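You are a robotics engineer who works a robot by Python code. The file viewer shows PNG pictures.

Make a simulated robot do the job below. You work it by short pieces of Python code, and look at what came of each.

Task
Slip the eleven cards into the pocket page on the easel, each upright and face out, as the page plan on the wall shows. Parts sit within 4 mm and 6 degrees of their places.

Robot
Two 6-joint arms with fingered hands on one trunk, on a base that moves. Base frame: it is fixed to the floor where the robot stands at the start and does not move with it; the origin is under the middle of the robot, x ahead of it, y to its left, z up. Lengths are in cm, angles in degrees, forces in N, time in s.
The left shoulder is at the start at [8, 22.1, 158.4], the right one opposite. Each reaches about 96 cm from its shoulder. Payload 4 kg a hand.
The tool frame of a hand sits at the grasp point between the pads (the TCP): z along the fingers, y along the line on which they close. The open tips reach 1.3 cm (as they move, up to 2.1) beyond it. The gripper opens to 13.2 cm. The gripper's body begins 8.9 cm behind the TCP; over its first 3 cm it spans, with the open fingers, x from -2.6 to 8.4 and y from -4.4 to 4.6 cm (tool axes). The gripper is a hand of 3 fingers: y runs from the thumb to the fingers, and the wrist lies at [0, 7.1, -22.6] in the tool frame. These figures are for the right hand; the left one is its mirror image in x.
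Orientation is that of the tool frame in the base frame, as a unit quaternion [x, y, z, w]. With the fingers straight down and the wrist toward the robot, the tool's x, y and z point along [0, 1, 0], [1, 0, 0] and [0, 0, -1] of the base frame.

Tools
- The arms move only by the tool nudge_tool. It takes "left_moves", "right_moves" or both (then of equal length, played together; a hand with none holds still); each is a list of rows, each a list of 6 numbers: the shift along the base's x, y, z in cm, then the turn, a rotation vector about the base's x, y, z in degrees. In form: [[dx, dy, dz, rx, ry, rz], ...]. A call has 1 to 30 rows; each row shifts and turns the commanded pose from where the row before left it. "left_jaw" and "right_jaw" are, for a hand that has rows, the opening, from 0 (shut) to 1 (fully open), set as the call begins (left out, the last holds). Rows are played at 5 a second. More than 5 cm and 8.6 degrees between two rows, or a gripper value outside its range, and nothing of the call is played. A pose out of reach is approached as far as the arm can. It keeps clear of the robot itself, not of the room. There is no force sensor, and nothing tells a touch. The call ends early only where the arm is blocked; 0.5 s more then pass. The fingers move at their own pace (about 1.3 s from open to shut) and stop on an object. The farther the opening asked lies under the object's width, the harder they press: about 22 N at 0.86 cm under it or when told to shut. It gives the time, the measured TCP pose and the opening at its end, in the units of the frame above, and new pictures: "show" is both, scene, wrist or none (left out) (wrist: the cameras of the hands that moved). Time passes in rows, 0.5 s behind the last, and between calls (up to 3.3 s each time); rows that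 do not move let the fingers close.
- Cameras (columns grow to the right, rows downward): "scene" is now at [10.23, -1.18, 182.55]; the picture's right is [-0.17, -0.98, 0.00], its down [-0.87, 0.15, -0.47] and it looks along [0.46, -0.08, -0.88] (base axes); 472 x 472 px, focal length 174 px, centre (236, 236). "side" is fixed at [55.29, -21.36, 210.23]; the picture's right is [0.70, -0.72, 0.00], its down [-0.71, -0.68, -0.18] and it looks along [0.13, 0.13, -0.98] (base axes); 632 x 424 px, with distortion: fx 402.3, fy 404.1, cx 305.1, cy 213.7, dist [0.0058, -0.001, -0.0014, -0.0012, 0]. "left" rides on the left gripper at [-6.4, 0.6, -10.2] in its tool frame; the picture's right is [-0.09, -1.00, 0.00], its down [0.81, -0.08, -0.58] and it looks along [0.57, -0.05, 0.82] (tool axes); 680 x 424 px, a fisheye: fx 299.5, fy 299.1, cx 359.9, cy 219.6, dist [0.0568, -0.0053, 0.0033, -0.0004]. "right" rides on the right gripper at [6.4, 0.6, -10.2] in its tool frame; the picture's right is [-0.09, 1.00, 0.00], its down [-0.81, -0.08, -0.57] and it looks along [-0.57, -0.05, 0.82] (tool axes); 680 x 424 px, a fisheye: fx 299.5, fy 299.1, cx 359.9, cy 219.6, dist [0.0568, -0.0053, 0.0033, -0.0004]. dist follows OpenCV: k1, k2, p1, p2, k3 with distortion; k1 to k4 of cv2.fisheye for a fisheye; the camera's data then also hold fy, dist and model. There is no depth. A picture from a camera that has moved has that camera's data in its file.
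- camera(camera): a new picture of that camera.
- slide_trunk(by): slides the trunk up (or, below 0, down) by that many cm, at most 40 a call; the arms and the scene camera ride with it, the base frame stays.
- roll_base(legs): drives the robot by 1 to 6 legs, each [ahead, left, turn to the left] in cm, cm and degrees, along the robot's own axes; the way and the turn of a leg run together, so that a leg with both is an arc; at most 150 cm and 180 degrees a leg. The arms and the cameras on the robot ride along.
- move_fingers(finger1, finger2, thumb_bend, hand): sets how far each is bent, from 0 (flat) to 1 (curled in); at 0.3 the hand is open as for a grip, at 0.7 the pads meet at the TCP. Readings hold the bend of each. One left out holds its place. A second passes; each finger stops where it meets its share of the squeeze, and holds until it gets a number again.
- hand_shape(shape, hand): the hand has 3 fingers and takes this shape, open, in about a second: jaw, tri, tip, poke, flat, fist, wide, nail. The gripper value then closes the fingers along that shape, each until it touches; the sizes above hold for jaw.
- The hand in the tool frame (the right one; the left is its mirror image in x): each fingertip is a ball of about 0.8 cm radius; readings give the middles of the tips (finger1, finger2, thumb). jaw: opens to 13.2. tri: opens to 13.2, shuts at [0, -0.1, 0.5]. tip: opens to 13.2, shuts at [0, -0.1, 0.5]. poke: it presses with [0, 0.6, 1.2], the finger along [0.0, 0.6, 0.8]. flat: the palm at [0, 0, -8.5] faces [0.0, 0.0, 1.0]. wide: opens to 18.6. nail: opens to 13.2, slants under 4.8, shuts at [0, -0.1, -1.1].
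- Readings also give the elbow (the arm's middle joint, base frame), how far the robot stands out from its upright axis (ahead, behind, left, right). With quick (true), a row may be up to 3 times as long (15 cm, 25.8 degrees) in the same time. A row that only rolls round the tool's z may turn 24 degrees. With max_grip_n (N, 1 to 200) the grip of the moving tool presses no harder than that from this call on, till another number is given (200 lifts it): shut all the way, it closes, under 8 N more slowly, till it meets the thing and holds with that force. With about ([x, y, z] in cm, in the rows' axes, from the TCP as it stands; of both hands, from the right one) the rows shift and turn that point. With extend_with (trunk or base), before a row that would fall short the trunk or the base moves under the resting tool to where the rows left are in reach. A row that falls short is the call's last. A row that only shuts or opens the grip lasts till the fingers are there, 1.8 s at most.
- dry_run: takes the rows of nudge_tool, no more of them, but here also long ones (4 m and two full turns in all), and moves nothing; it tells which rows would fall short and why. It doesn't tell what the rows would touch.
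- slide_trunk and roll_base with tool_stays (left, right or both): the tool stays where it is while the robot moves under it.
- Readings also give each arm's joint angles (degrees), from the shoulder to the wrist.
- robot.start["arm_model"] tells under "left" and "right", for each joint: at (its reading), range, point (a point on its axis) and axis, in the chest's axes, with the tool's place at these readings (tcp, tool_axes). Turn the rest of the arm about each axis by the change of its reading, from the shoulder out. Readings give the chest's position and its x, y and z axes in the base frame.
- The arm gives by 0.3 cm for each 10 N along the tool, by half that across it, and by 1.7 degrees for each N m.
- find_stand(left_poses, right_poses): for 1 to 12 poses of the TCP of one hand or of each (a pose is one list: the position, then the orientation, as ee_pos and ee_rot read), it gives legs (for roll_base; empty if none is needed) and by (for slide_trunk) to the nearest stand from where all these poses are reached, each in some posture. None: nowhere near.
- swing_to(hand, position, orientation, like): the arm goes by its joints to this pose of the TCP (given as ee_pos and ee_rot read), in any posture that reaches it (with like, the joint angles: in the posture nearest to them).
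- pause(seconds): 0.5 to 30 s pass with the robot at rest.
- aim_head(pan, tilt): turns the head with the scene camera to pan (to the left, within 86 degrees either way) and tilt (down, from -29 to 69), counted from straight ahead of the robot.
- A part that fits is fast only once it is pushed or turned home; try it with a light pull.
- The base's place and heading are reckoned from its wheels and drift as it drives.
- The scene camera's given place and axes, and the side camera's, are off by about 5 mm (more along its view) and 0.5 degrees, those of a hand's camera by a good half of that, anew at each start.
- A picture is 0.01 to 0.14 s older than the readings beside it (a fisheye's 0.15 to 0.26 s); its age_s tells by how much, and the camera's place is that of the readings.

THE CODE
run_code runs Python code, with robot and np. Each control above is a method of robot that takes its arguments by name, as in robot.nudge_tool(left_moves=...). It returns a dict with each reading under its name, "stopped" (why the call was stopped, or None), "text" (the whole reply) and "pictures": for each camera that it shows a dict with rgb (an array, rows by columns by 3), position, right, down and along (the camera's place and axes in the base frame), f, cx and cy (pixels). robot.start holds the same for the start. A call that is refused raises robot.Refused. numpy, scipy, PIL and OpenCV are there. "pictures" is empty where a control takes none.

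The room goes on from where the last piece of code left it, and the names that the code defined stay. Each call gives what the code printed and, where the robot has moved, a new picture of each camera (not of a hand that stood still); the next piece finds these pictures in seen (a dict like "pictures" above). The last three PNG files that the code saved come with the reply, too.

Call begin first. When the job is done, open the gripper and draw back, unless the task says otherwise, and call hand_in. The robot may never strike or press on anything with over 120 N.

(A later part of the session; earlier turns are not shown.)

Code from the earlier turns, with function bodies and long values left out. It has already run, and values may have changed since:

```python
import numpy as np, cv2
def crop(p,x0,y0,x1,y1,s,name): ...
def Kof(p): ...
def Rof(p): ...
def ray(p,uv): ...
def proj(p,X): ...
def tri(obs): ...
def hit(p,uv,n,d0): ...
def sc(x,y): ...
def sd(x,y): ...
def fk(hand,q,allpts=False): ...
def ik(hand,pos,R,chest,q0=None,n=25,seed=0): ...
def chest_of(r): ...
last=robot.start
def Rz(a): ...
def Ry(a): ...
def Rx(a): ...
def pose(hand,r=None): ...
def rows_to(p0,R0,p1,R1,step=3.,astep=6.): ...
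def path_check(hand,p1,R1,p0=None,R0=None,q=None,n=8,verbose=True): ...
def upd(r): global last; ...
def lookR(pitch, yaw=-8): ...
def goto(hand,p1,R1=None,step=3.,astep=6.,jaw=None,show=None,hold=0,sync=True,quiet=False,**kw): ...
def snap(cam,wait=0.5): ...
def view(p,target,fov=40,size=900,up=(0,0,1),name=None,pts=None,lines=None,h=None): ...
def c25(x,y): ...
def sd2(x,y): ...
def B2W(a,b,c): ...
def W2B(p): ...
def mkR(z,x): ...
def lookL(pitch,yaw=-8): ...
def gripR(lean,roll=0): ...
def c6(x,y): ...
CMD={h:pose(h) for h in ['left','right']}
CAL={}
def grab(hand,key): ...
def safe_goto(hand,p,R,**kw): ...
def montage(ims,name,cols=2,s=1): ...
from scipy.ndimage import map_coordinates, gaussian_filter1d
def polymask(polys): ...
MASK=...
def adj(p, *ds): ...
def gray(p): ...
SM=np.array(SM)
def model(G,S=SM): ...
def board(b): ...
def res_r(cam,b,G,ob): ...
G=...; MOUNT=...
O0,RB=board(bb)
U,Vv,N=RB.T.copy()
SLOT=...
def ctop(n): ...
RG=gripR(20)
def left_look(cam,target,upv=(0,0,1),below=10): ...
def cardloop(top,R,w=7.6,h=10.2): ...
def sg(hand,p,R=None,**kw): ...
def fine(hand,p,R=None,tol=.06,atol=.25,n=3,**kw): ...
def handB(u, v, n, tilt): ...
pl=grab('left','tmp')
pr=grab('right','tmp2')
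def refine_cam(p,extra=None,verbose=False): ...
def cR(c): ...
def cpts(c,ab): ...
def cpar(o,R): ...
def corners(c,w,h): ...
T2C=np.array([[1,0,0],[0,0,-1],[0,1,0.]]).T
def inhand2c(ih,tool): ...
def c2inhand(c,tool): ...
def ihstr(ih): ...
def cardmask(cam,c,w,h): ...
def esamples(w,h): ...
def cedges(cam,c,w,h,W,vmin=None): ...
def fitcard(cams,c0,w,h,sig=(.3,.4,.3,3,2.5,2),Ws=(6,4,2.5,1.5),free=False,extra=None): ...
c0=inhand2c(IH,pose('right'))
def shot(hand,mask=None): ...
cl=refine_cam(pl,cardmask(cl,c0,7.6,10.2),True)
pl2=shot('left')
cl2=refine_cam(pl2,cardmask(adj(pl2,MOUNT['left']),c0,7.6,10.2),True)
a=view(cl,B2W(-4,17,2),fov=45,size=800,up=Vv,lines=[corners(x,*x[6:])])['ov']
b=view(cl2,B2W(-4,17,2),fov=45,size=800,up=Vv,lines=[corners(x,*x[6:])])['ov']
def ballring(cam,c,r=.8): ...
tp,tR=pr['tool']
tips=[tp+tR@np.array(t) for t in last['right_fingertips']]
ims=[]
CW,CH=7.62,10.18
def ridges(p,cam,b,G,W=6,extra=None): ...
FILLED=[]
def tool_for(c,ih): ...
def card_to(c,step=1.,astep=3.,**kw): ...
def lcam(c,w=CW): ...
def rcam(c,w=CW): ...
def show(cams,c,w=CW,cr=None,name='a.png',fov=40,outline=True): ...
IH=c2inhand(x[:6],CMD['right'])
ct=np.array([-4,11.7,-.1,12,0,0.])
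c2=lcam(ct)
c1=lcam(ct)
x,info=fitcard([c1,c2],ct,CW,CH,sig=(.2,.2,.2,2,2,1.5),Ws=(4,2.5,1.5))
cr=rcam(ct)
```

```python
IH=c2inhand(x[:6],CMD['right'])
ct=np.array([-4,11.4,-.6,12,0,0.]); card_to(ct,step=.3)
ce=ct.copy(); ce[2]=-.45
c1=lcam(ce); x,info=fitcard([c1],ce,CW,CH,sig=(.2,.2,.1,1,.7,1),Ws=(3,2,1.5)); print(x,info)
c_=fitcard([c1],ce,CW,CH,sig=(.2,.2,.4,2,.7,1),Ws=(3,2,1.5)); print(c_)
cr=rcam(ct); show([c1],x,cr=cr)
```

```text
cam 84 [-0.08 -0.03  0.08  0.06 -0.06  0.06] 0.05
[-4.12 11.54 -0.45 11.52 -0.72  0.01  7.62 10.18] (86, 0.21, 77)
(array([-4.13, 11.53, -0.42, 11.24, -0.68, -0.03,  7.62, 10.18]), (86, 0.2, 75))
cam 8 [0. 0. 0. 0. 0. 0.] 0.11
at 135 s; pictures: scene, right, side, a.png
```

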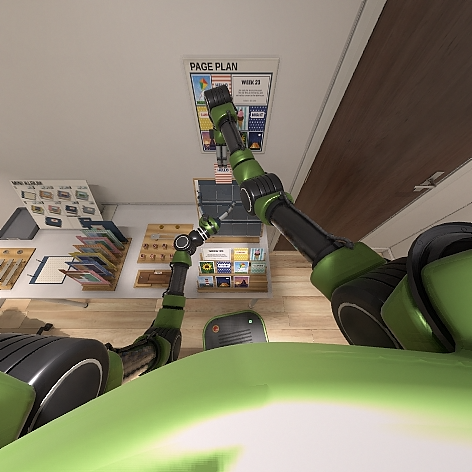

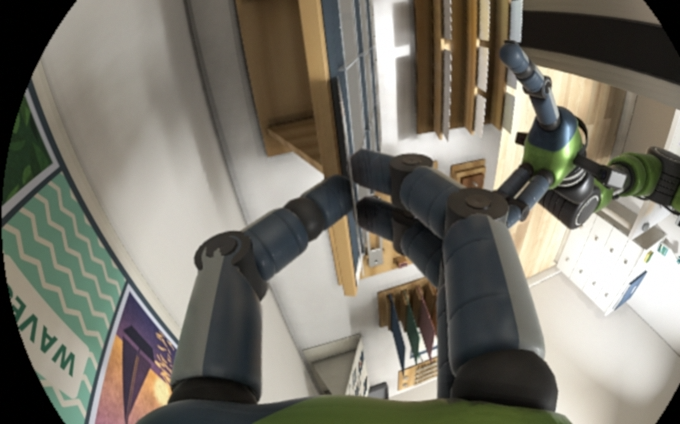

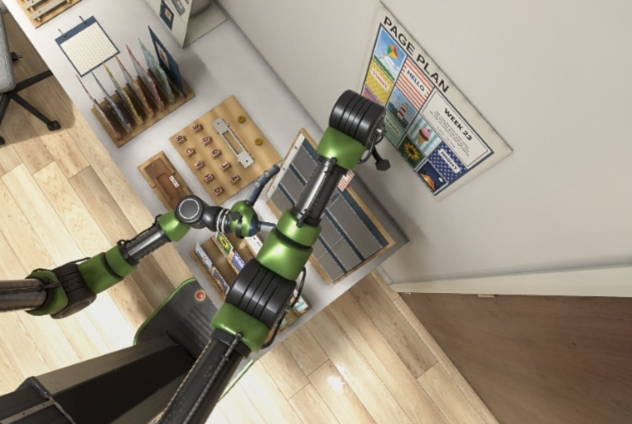

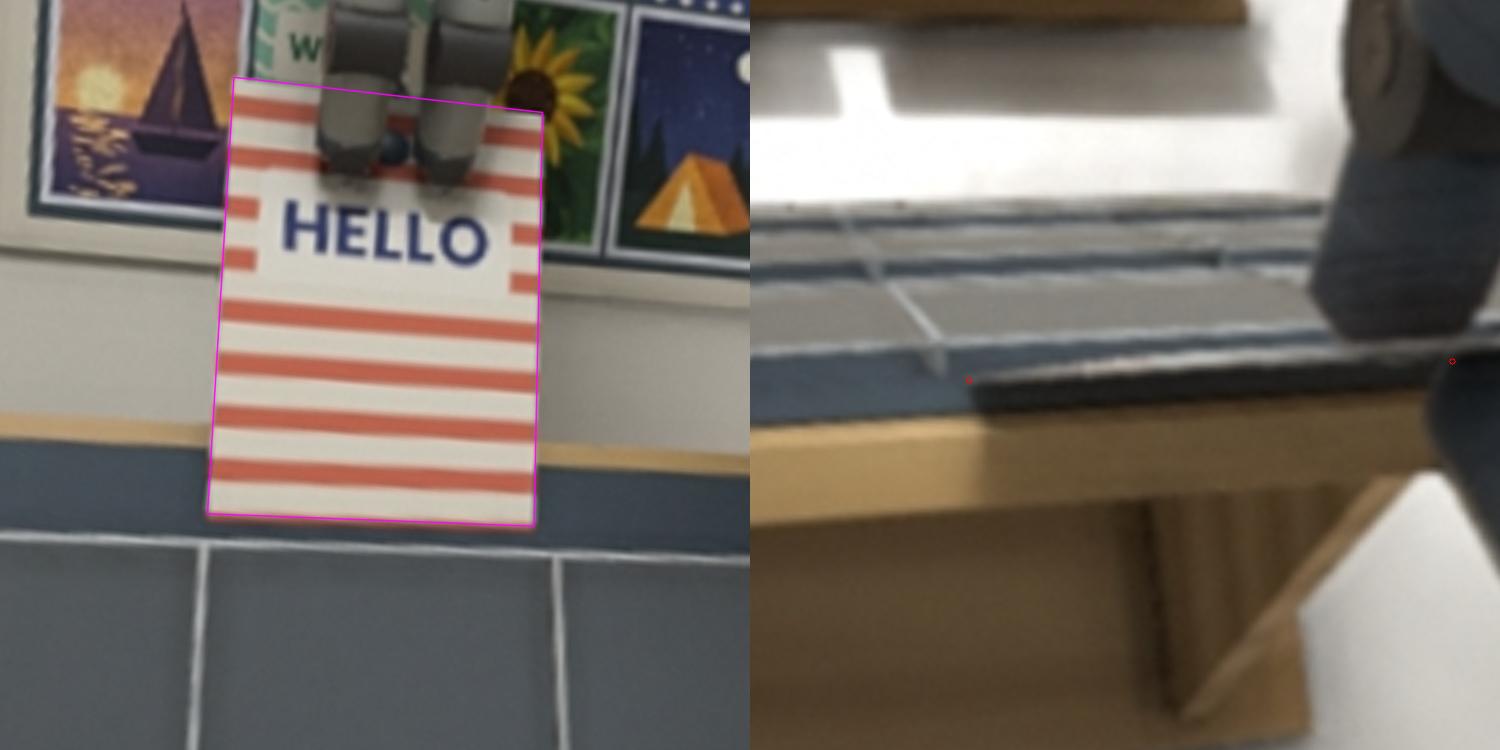

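```python
def shiftB(du,dv,dn,step=.3,**kw):
    p,R=CMD['right']; return goto('right',p+RB@np.array([du,dv,dn]),R,step=step,sync=False,quiet=True,**kw)
for i in range(3):
    shiftB(-4-x[0],0,0)
    c1=lcam(ce); x,info=fitcard([c1],ce,CW,CH,sig=(.2,.2,.1,1,.7,1),Ws=(3,2,1.5)); print(x,info,W2B(pose('right')[0])-W2B(CMD['right'][0]))
    if abs(x[0]+4)<.045: break
if abs(x[0]+4)<.06:
    shiftB(0,-1.3,0,step=.2); ce[1]-=1.3
    c1=lcam(ce); x,info=fitcard([c1],ce,CW,CH,sig=(.2,.3,.1,1,.7,1),Ws=(3,2,1.5)); print(x,info,W2B(pose('right')[0])-W2B(CMD['right'][0]))
cr=rcam(ct); show([c1],x,cr=cr,outline=False)
```

```text
cam 84 [-0.08 -0.03  0.08  0.06 -0.06  0.06] 0.06
[-3.94 11.51 -0.41 11.38 -0.71 -0.16  7.62 10.18] (83, 0.18, 68) [-0.01 -0.02  0.04]
cam 85 [-0.08 -0.03  0.08  0.06 -0.06  0.05] 0.05
[-4.03 11.59 -0.38 11.83 -0.91  0.06  7.62 10.18] (86, 0.2, 66) [0.04 0.18 0.15]
cam 81 [-0.08 -0.03  0.08  0.07 -0.06  0.06] 0.06
[-3.95 10.26 -0.38 11.75 -0.83 -0.22  7.62 10.18] (83, 0.19, 68) [0.2  0.16 0.2 ]
cam 7 [0. 0. 0. 0. 0. 0.] 0.51
at 140 s; pictures: scene, right, side, a.png
```

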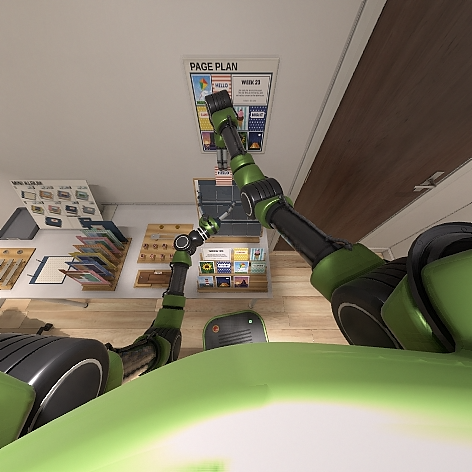

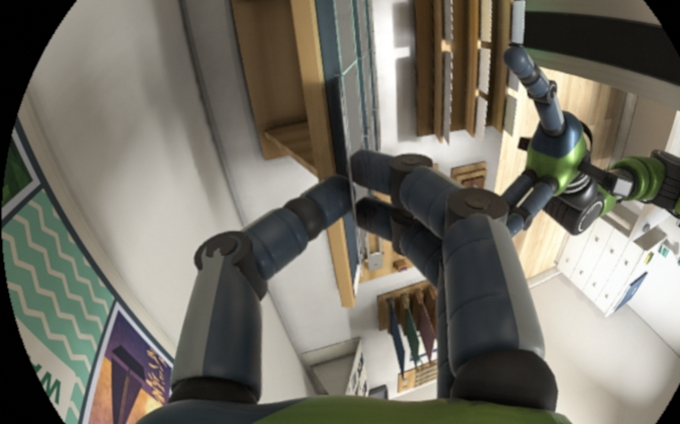

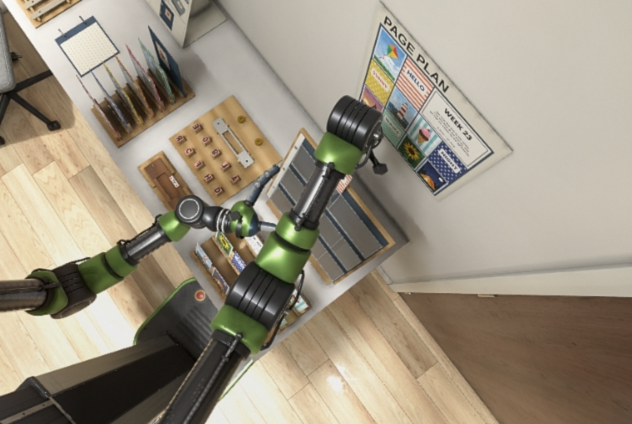

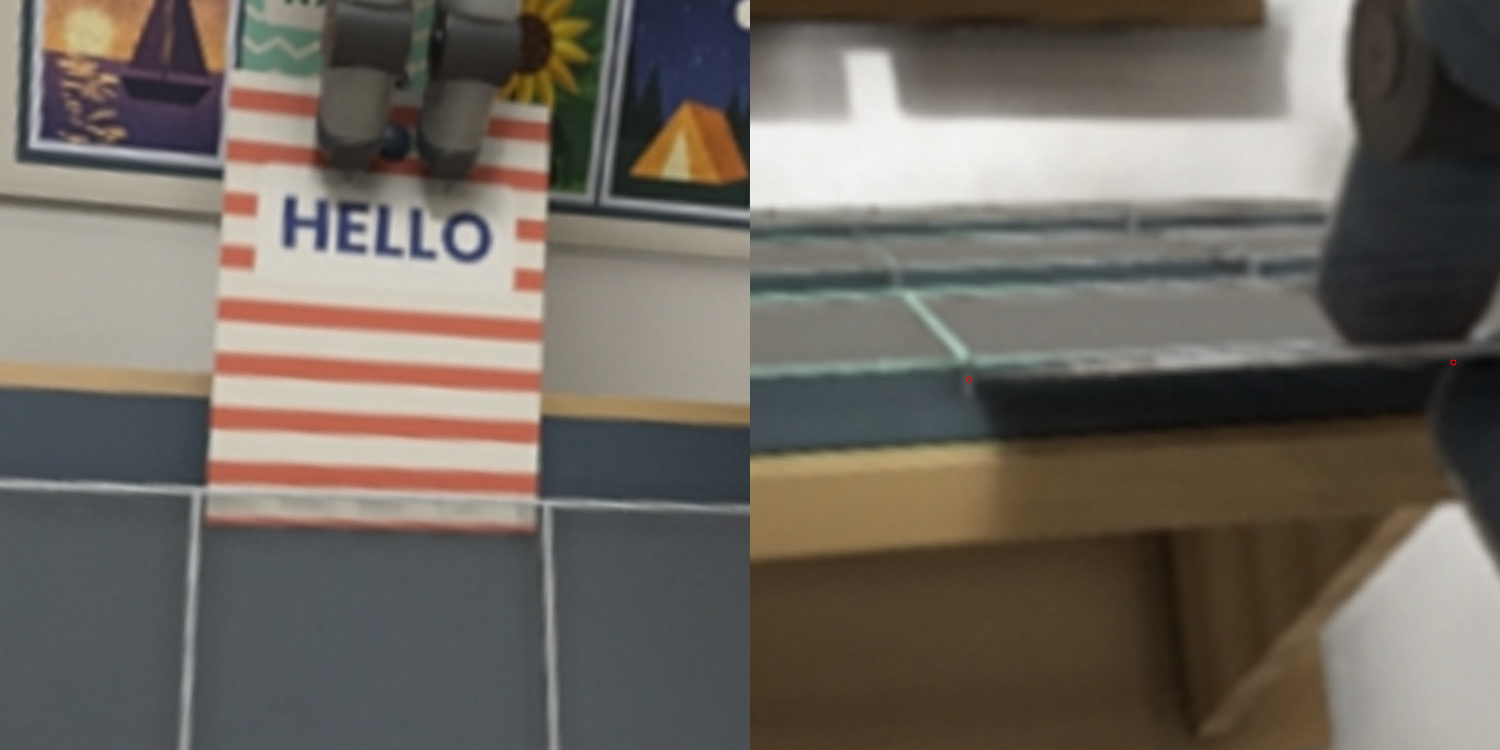

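```python
cc=inhand2c(IH,CMD['right']); print(cc)
cc[1]=9.2; cc[2]=-.5; cc[3]=6; card_to(cc,step=.3,astep=1.5)
cc[1]=7.6; cc[2]=-.45; cc[3]=3.5; card_to(cc,step=.3,astep=1.)
ce=cc.copy(); ce[0]=-4
c1=lcam(ce); x,info=fitcard([c1],ce,CW,CH,sig=(.2,.3,.1,1,.7,1),Ws=(3,2,1.5)); print(x,info,W2B(pose('right')[0])-W2B(CMD['right'][0]))
print(last['right_fingertips'],last['right_joint angles'])
cr=rcam(ct); show([c1],x,cr=cr,outline=False)
```

```text
[-3.94 10.1  -0.6  12.    0.    0.  ]
cam 73 [-0.08 -0.03  0.08  0.06 -0.06  0.07] 0.05
[-3.97  7.77 -0.39  3.83 -0.73 -0.09  7.62 10.18] (86, 0.17, 67) [ 0.05 -0.01 -0.06]
[[1.13, 0.62, 0.49], [-1.2, 0.61, 0.48], [-0.03, -0.72, 0.47]] [-11.3, 70.3, 0.0, 27.6, -4.9, -85.4, -158.5]
cam 0 [0. 0. 0. 0. 0. 0.] None
at 144 s; pictures: scene, right, side, a.png
```

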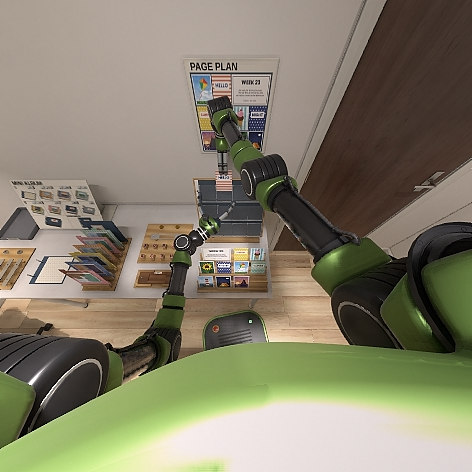

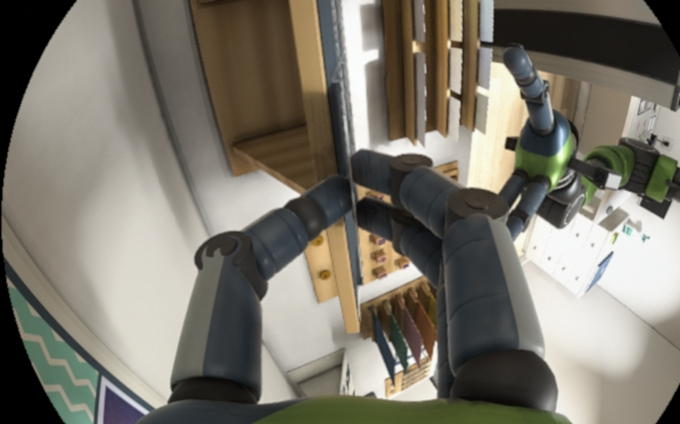

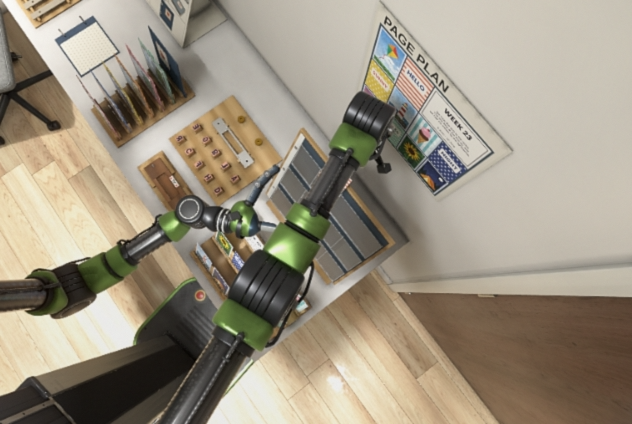

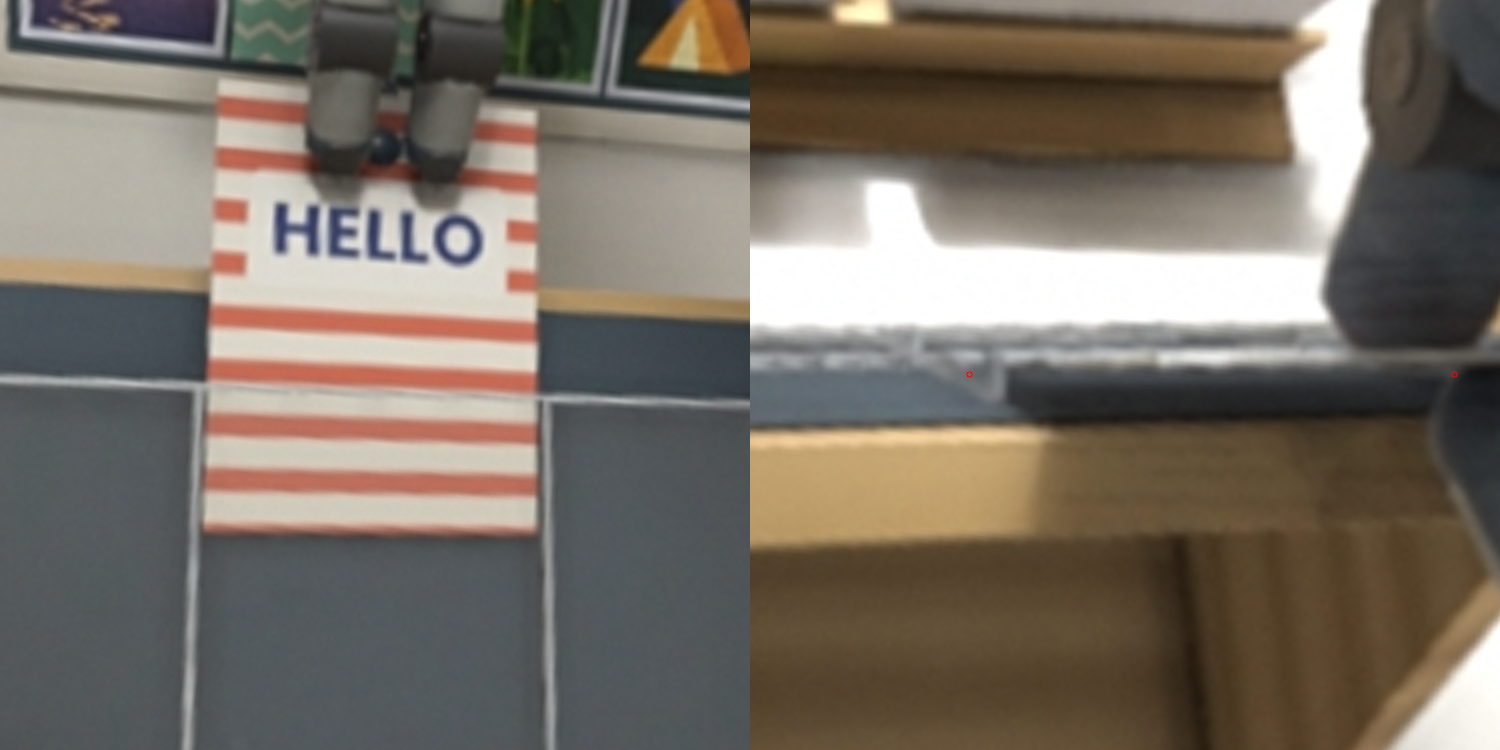

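```python
r=upd(robot.nudge_tool(right_moves=[[0]*6]*5,right_jaw=0.1))
print(last['right_fingertips'])
ce=np.array([-4,2.05,-.39,0,0,0.])
c1=lcam(ce); x,info=fitcard([c1],ce,CW,CH,sig=(.2,.3,.05,.5,.3,1),Ws=(4,2,1.5)); print(x,info)
view(c1,B2W(-4,8,0),fov=50,size=1000,up=Vv,name='a.png');
```

```text
[[1.19, 1.42, 0.56], [-1.22, 1.38, 0.43], [0.04, -1.63, 0.41]]
cam 57 [-0.07 -0.03  0.08  0.07 -0.06  0.07] 0.04
[-4.1   2.05 -0.31  0.51 -0.34 -0.15  7.62 10.18] (86, 0.22, 79)
at 148 s; pictures: scene, right, side, a.png
```

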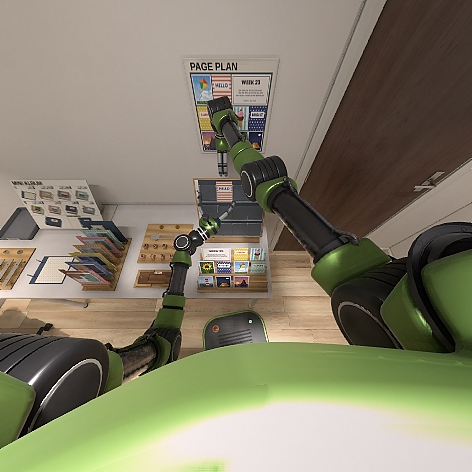

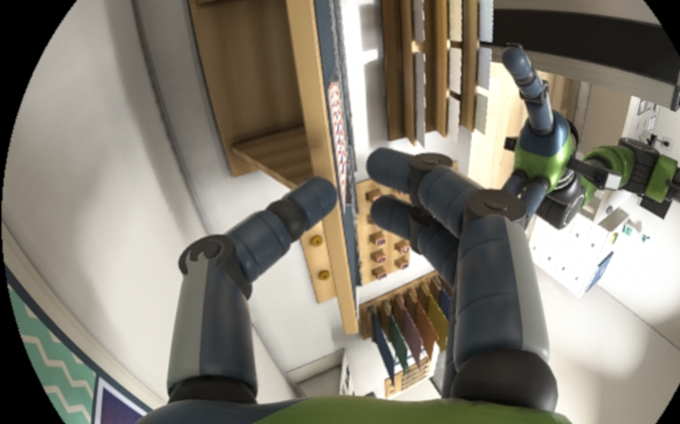

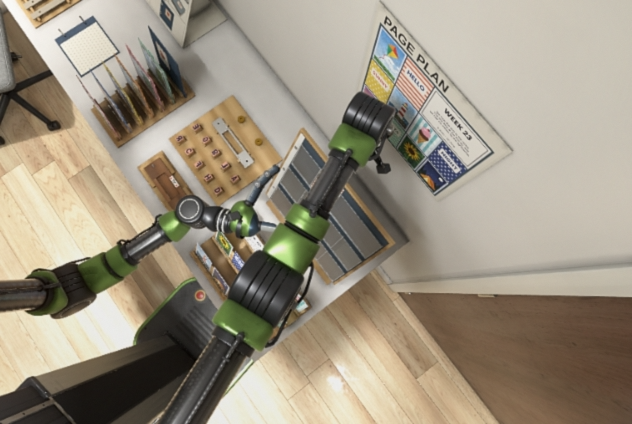

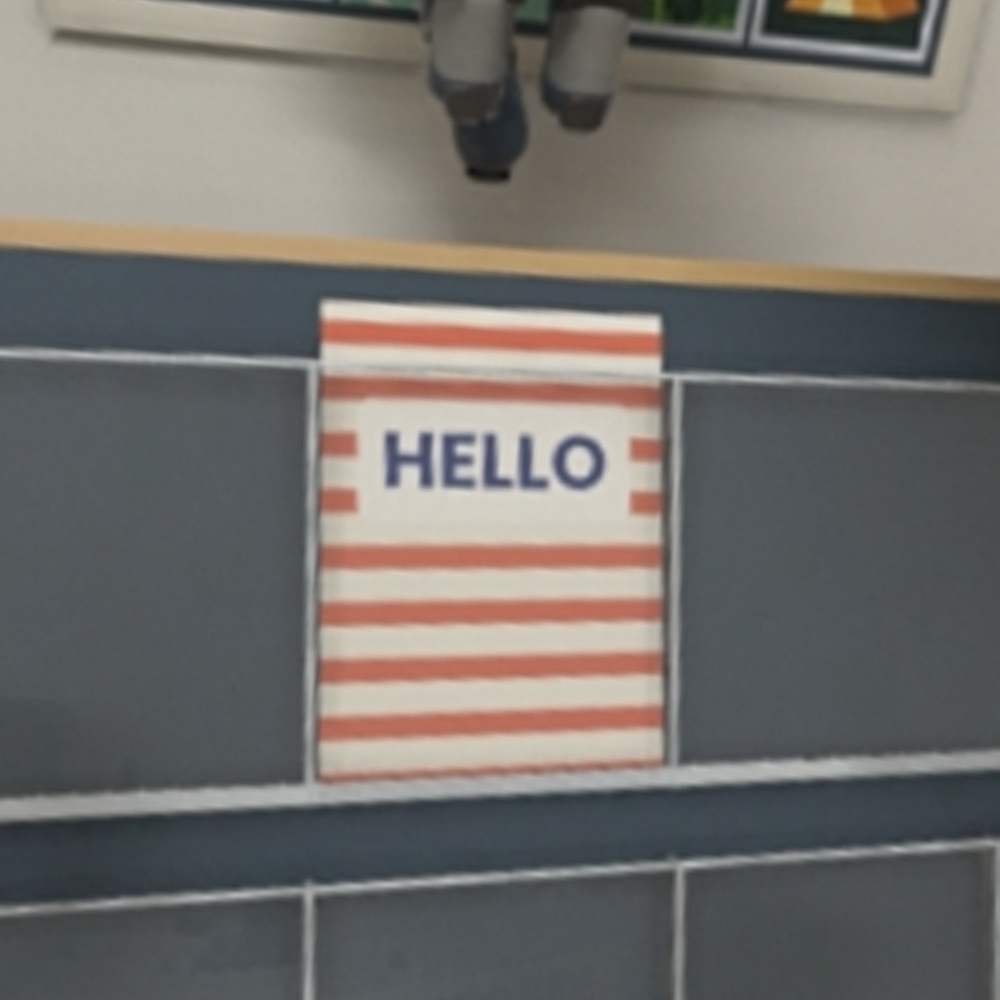

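```python
FILLED.append((-4,1,CW))
tp,tR=cr['tool']; cam=adj(pr,MOUNT['right']); tp,tR=pr['tool']
for xx in (0,.8):
    H_=hit(cam,[(335,176),(300,197),(250,228),(215,234),(195,255),(196,270),(183,320),(172,375),(168,400)],tR[:,0],tR[:,0]@tp+xx)
    print(xx,((H_-tp)@tR)[:,1:].round(1).tolist())
LPARK=(np.array([61,26,116.]),lookL(15,-12))
TRANS=(np.array([58,-8,107.]),gripR(5))
def retreat():
    p,R=CMD['right']; b=W2B(p)
    sg('right',B2W(b[0],b[1]+2,b[2]+4),gripR(5))
    sg('left',[60,12,116],lookL(10,-25)); sg('left',*LPARK)
    sg('right',B2W(np.clip(b[0],-8,8),min(b[1],12),11),gripR(3))
    sg('right',*TRANS,jaw=0.18)
IH0=(np.array([0.05,-.8,9.2]),T2C@Rx(5))
def pick(name):
    global IH
    t=ctop(name)
    sg('right',t-RG[:,2]*9,gripR(14),jaw=0.18)
    sg('right',t-RG[:,2]*3,RG)
    goto('right',t+RG[:,2]*.8,RG,step=1.2,hold=1,sync=False,quiet=True)
    e=RG.T@(pose('right')[0]-CMD['right'][0])
    upd(robot.nudge_tool(right_moves=[[0]*6]*8,right_jaw=0.0,max_grip_n=5))
    print('grip',e,last['right_fingertips'])
    if abs(last['right_fingertips'][2][1]+.7)>.35: raise RuntimeError('odd grip')
    p0=CMD['right'][0]
    goto('right',p0-RG[:,2]*2.5,RG,step=.8,sync=False,quiet=True)
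    goto('right',p0-RG[:,2]*2.5+[0,0,12],gripR(14),step=2.5,sync=False,quiet=True)
    sg('right',*TRANS); IH=IH0
    print('held',last['right_fingertips'])
for c in ([-12,11.7,0,14,0,0],[-12,8.8,-.45,8,0,0],[-12,7.8,-.45,5,0,0],[8,7.8,-.45,5,0,0],[8,11.7,0,12,0,0]):
    p,R=tool_for(np.array(c,float),IH0); print(c,ik('right',p,R,chest_of(last),q0=[-10,40,0,60,-10,-80,-150]))
retreat(); pick('kite')
```

```text
0 [[-0.7, 2.4], [-2.2, 0.6], [-3.9, -1.5], [-5.5, -1.7], [-5.8, -3.0], [-5.4, -3.9], [-4.9, -6.1], [-4.5, -7.9], [-4.3, -8.6]]
0.8 [[-0.5, 0.8], [-1.8, -0.7], [-3.3, -2.6], [-4.7, -2.8], [-5.0, -4.0], [-4.6, -4.7], [-4.2, -6.6], [-3.8, -8.3], [-3.6, -8.9]]
[-12, 11.7, 0, 14, 0, 0] [array([ -18.75,   71.03,   33.01,  -11.73,  -82.98, -151.13])]
[-12, 8.8, -0.45, 8, 0, 0] []
[-12, 7.8, -0.45, 5, 0, 0] []
[8, 7.8, -0.45, 5, 0, 0] [array([  -2.04,   57.81,   52.76,   -3.37,  -95.88, -167.88])]
[8, 11.7, 0, 12, 0, 0] [array([  -2.58,   55.5 ,   64.96,   -5.1 ,  -98.92, -168.32])]
grip [ 0.12 -0.08  0.11] [[1.16, 0.58, 0.59], [-1.14, 0.74, 0.51], [0.03, -0.68, 0.4]]
held [[1.2, 0.51, 0.45], [-1.14, 0.74, 0.51], [0.04, -0.73, 0.51]]
at 168 s; pictures: scene, right, left, side
```

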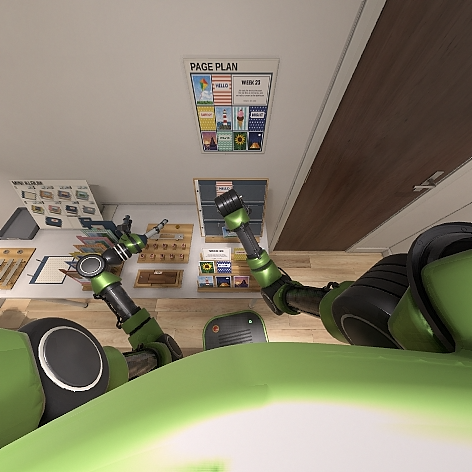

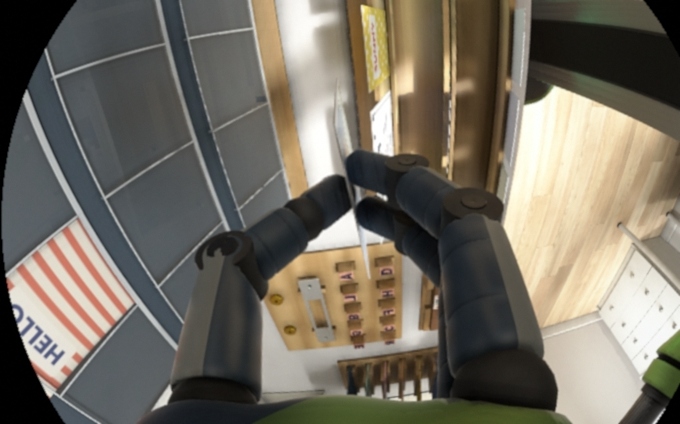

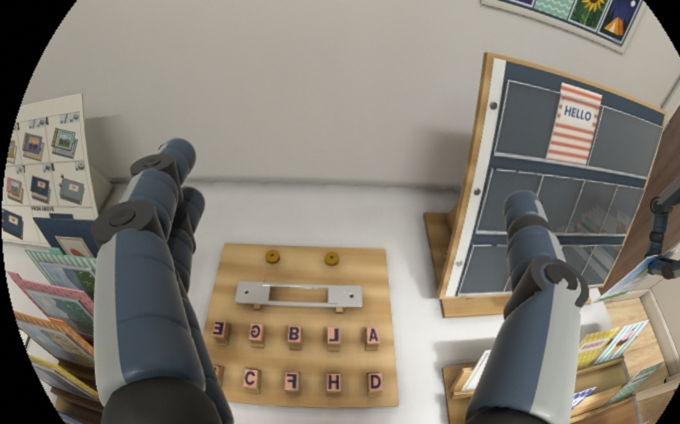

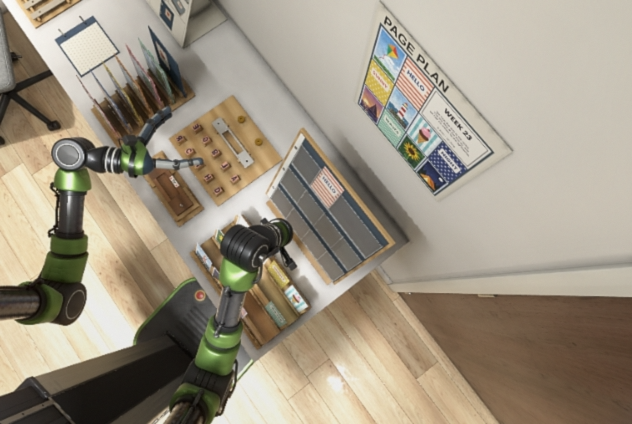

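```python
def cardw(name): return 15.24 if name=='week' else CW
def vm(name): return SLOT[name][1]*G[1]
def uc(name): return SLOT[name][0]/8*G[0]
def lview(name,kind):
    u_,v_=uc(name),vm(name); vc=max(v_-2,-3)
    if kind=='obl': return left_look(B2W(u_-20,vc+1,18),B2W(u_,v_+2.5,1.5))
    return left_look(B2W(u_-6,vc-1,23.5),B2W(u_,v_+1.5,1))
def multifit(cams,c0,w,sig=(.3,.4,.4,3,3,1.5),n=8):
    rng=np.random.default_rng(1); best=None
    for i in range(n):
        s=c0+(rng.normal(size=6)*np.array(sig)*.7 if i else 0)
        x,info=fitcard(cams,s,w,CH,sig=np.array(sig)*1.5,Ws=(5,3,2,1.5))
        sc_=info[2]-1.0*np.sum(((x[:6]-c0)/sig)**2)
        if best is None or sc_>best[0]: best=(sc_,x,info)
    return best[1],best[2]
def stage(name,tilt):
    global IH,x,c1,c2,cr
    f=np.array(last['right_fingertips']); tw=np.degrees(np.arctan2(f[1,1]-f[0,1],2.35))
    IH=(IH0[0],IH0[1]@Ry(tw*.8))
    ct=np.array([uc(name),vm(name)+1.0,1.3,tilt,0,0]); p,R=tool_for(ct,IH)
    b=W2B(p); sg('right',B2W(np.clip(b[0],-10,10),min(b[1],13),11),gripR(2)); sg('right',p,R)
    w=cardw(name)
    sg('left',*lview(name,'obl')); c2=lcam(ct,w)
    sg('left',*lview(name,'fro')); c1=lcam(ct,w)
    x,info=multifit([c1,c2],ct,w); IH=c2inhand(x[:6],CMD['right'])
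    print('staged',x,info,ihstr(IH),'fingers twist',round(tw,1)); print(last['right_joint angles'],last['left_joint angles'],last['right_fingertips'])
    cr=rcam(ct); show([c1,c2],x,w,cr=cr,fov=40 if w<10 else 55)
stage('kite',22)
```

```text
Traceback (most recent call last):
  File "code40", line 29, in <module>
    stage('kite',22)
    ~~~~~^^^^^^^^^^^
  File "code40", line 24, in stage
    sg('left',*lview(name,'obl')); c2=lcam(ct,w)
    ~~^^^^^^^^^^^^^^^^^^^^^^^^^^^
  File "code27", line 6, in sg
    if 'fall short' in t: raise RuntimeError(t)
                          ^^^^^^^^^^^^^^^^^^^^^
RuntimeError: left hand would fall short: row 10 (row 10: joint 5 at its end (1 is at the shoulder); short by 0.6 cm and 2.0 degrees; the last pose is in reach with the trunk moved by -5.0 cm; with extend_with the robot looks for a place from which the rows are in reach)
left fingertips at the last pose, as now bent (base frame): [[78.8, 16.6, 118.7], [79.3, 16.1, 116.4], [66.5, 8.5, 116.2]]
at 172 s; pictures: scene, right, side
```

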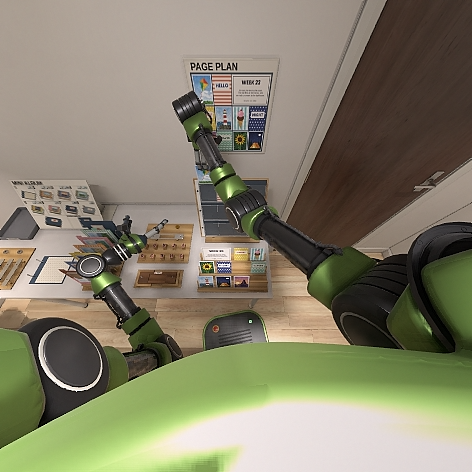

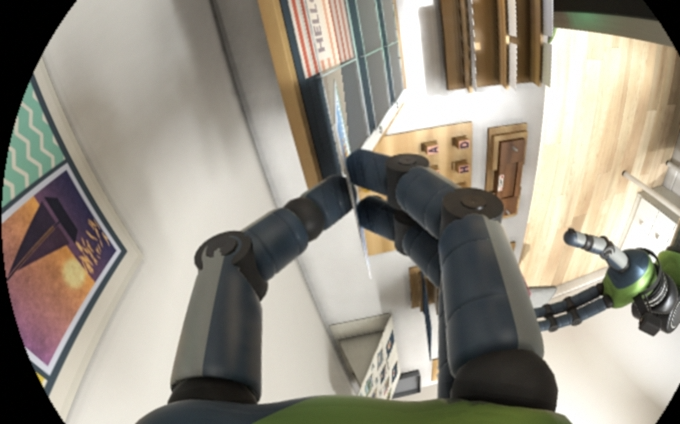

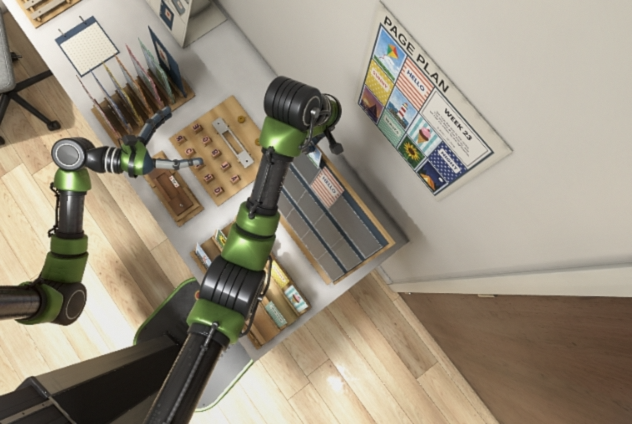

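```python
def lview(name,kind):
    u_,v_=uc(name),vm(name); vc=max(v_-2,-3)
    if kind=='obl': return left_look(B2W(max(u_-20,-28),vc+1,19 if u_>-10 else 20),B2W(u_-(2.5 if u_<-10 else 0),v_+2.5,1.5))
    return left_look(B2W(u_-(6 if u_>-10 else 2),vc-1,23.5),B2W(u_,v_+1.5,1))
def measure2(name,ct):
    global IH,x,c1,c2,cr
    w=cardw(name)
    sg('left',*lview(name,'obl')); c2=lcam(ct,w)
    sg('left',*lview(name,'fro')); c1=lcam(ct,w)
    x,info=multifit([c1,c2],ct,w); IH=c2inhand(x[:6],CMD['right'])
    print('staged',x,info,ihstr(IH)); print(last['right_joint angles'],last['left_joint angles'],last['right_fingertips'])
    cr=rcam(ct); show([c1,c2],x,w,cr=cr,fov=40 if w<10 else 55)
def stage(name,tilt):
    global IH
    f=np.array(last['right_fingertips']); tw=np.degrees(np.arctan2(f[1,1]-f[0,1],2.35))
    IH=(IH0[0],IH0[1]@Ry(tw*.8)); print('finger twist',round(tw,1))
    ct=np.array([uc(name),vm(name)+1.0,1.3,tilt,0,0]); p,R=tool_for(ct,IH)
    b=W2B(p); sg('right',B2W(np.clip(b[0],-10,10),min(b[1],13),11),gripR(2)); sg('right',p,R)
    measure2(name,ct)
measure2('kite',inhand2c(IH,CMD['right']))
```

```text
cam 46 [ 0.05  0.05  0.01 -0.07  0.12  0.07] 0.05
cam 64 [ 0.01  0.07  0.1  -0.09 -0.24  0.04] 0.08
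staged [-12.21  11.94   0.92  24.63  -3.24  -1.27   7.62  10.18] (171, 0.16, 149) ('bottom', array([-0.17, -1.18,  9.19]), 'ang', array([ 7.63,  1.23, -1.47]))
[-21.4, 57.9, 0.0, 61.6, -18.6, -92.4, -149.0] [-8.0, -5.1, 0.0, 101.0, 91.8, -47.9, -8.5] [[1.17, 0.53, 0.6], [-1.16, 0.65, 0.51], [0.01, -0.8, 0.44]]
cam 0 [0. 0. 0. 0. 0. 0.] None
at 178 s; pictures: scene, left, side, a.png
```

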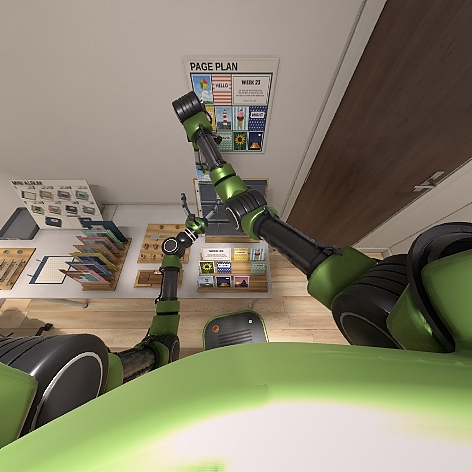

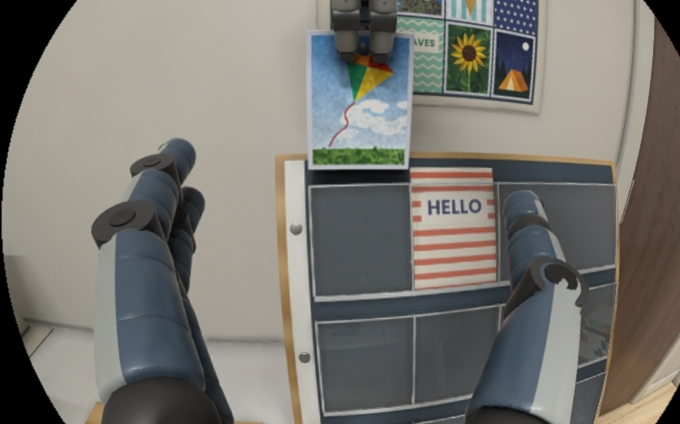

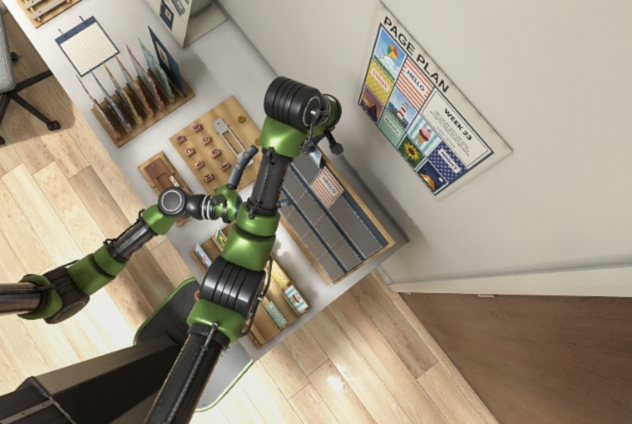

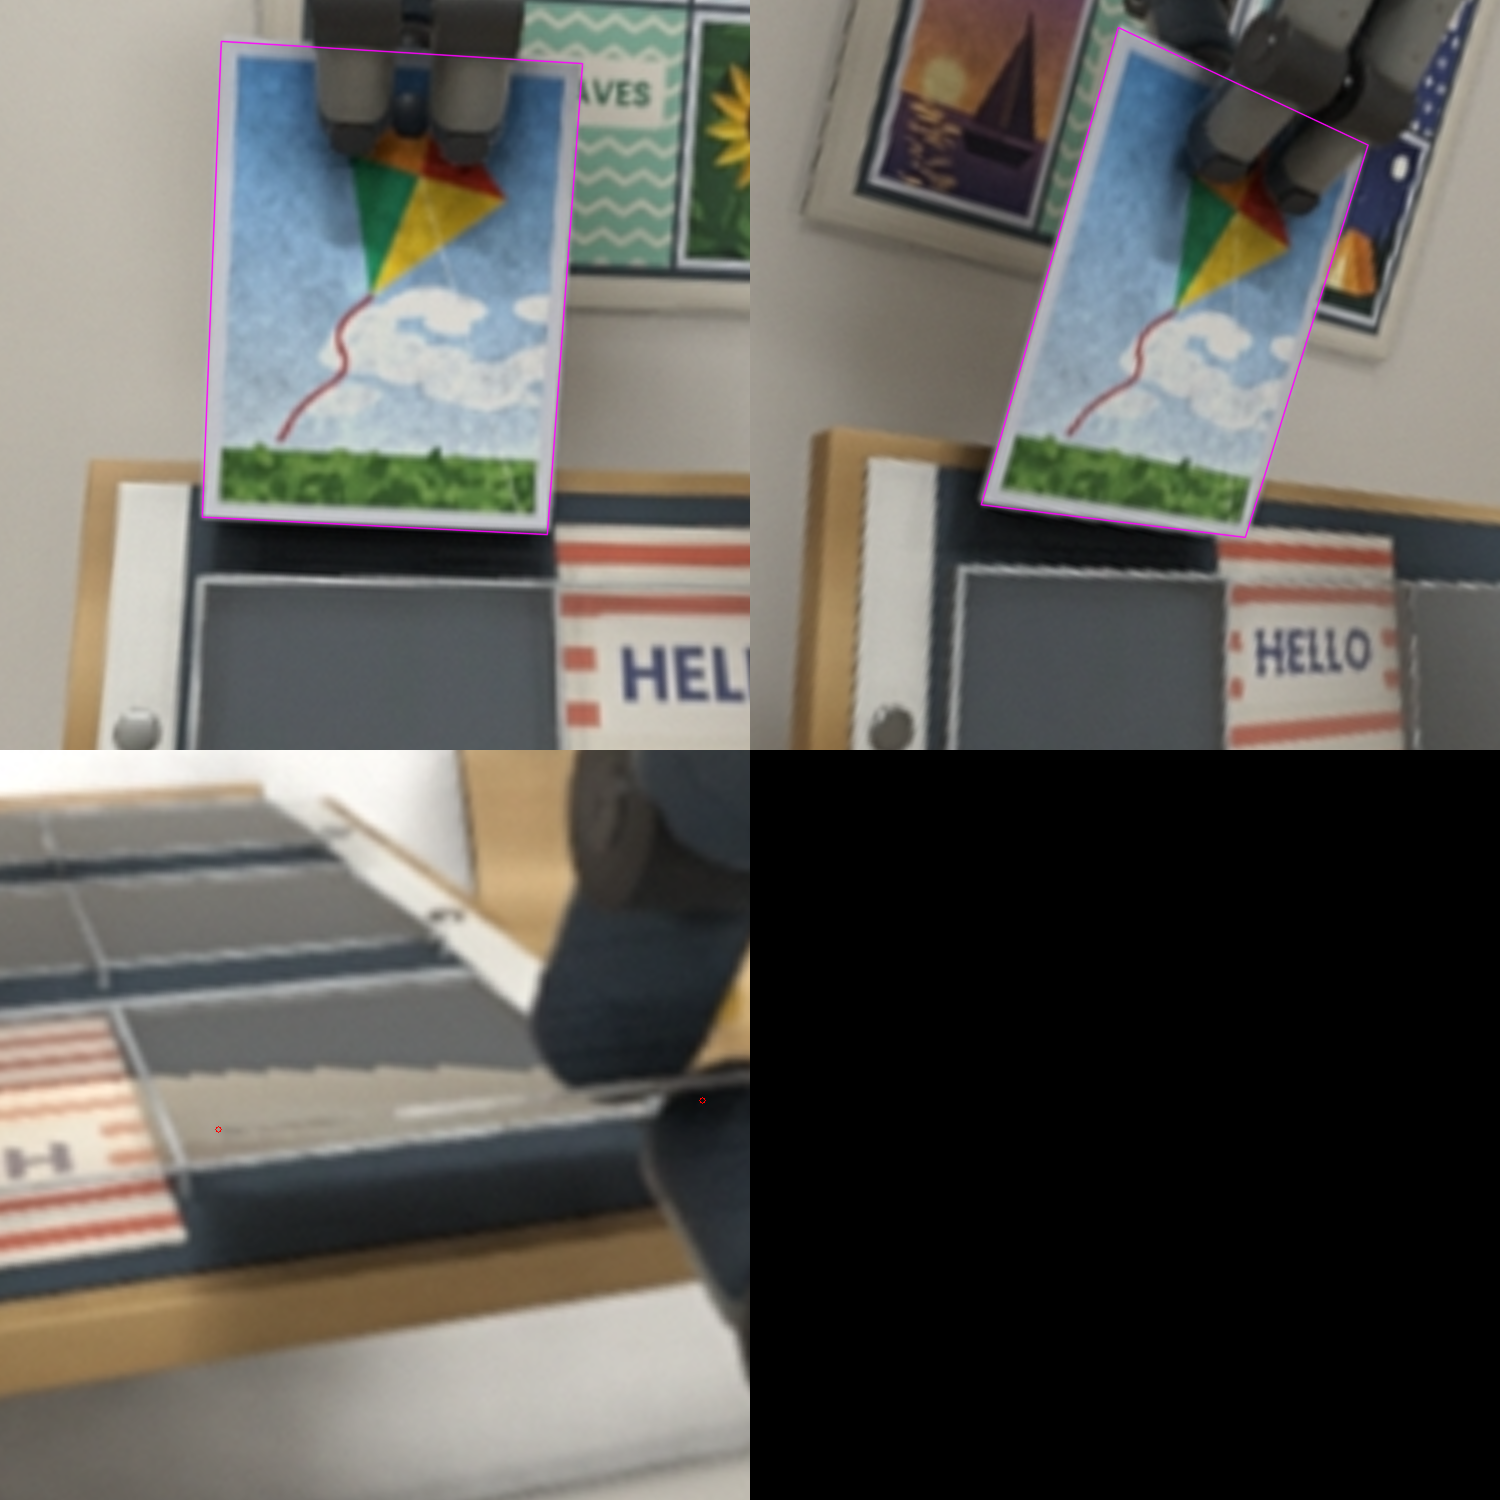

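```python
def ih_pivot(ih,delta):
    # card pivoted in the pinch: bottom goes toward the fingers (+y)
    pv=np.array([0,ih[0][1]+(ih[0][2]-.48)*(-ih[1][1,1]/ih[1][2,1]),.48])
    Rp=Rx(-delta); return pv+Rp@(ih[0]-pv),Rp@ih[1]
THUMB=np.array([[0,-5.2,-3.7],[0,-4.9,-2.5],[0,-3.45,-2.3],[0,-1.9,-.4],[0,-4.6,-8.5]])
def clear(tool=None):
    p,R=tool or CMD['right']; return W2B(p+THUMB@R.T)[:,1:]
NB=-.40
name='kite'; IHf=IH
print(ihstr(ih_pivot(IHf,20)))
card_to([uc(name),vm(name)+.8,0.2,24,0,0],step=.5)
card_to([uc(name),vm(name)+.8,NB-.1,24,0,0],step=.2)
for dl,tl in [(5,23),(10,22),(15,21),(20,20)]:
    IH=ih_pivot(IHf,dl); card_to([uc(name),vm(name)+.8,NB,tl,0,0],step=.4,astep=1.5)
print(clear().tolist())
ce=inhand2c(IH,CMD['right'])
c1=lcam(ce); x,info=fitcard([c1],ce,CW,CH,sig=(.3,.4,.05,2,.5,1.5),Ws=(5,3,2,1.5)); print(x,info,last['right_fingertips'])
cr=rcam(ce); show([c1],x,cr=cr)
```

```text
('bottom', array([-0.17,  1.87,  9.06]), 'ang', array([-12.37,   1.23,  -1.47]))
[[26.17339768201472, 0.46750141765474973], [24.999620544976455, 0.07854299048047038], [24.05394042716872, 1.1956446252255635], [21.619528253341, 1.4873456694994216], [29.904155465208888, 3.542956891132863]]
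cam 71 [-0.    0.08  0.12 -0.1  -0.17  0.01] 0.1
[-11.77  11.75  -0.42  19.66   0.09   2.6    7.62  10.18] (78, 0.11, 78) [[1.17, 0.53, 0.6], [-1.16, 0.65, 0.51], [0.01, -0.8, 0.44]]
cam 5 [0. 0. 0. 0. 0. 0.] 1.63
at 186 s; pictures: scene, right, side, a.png
```

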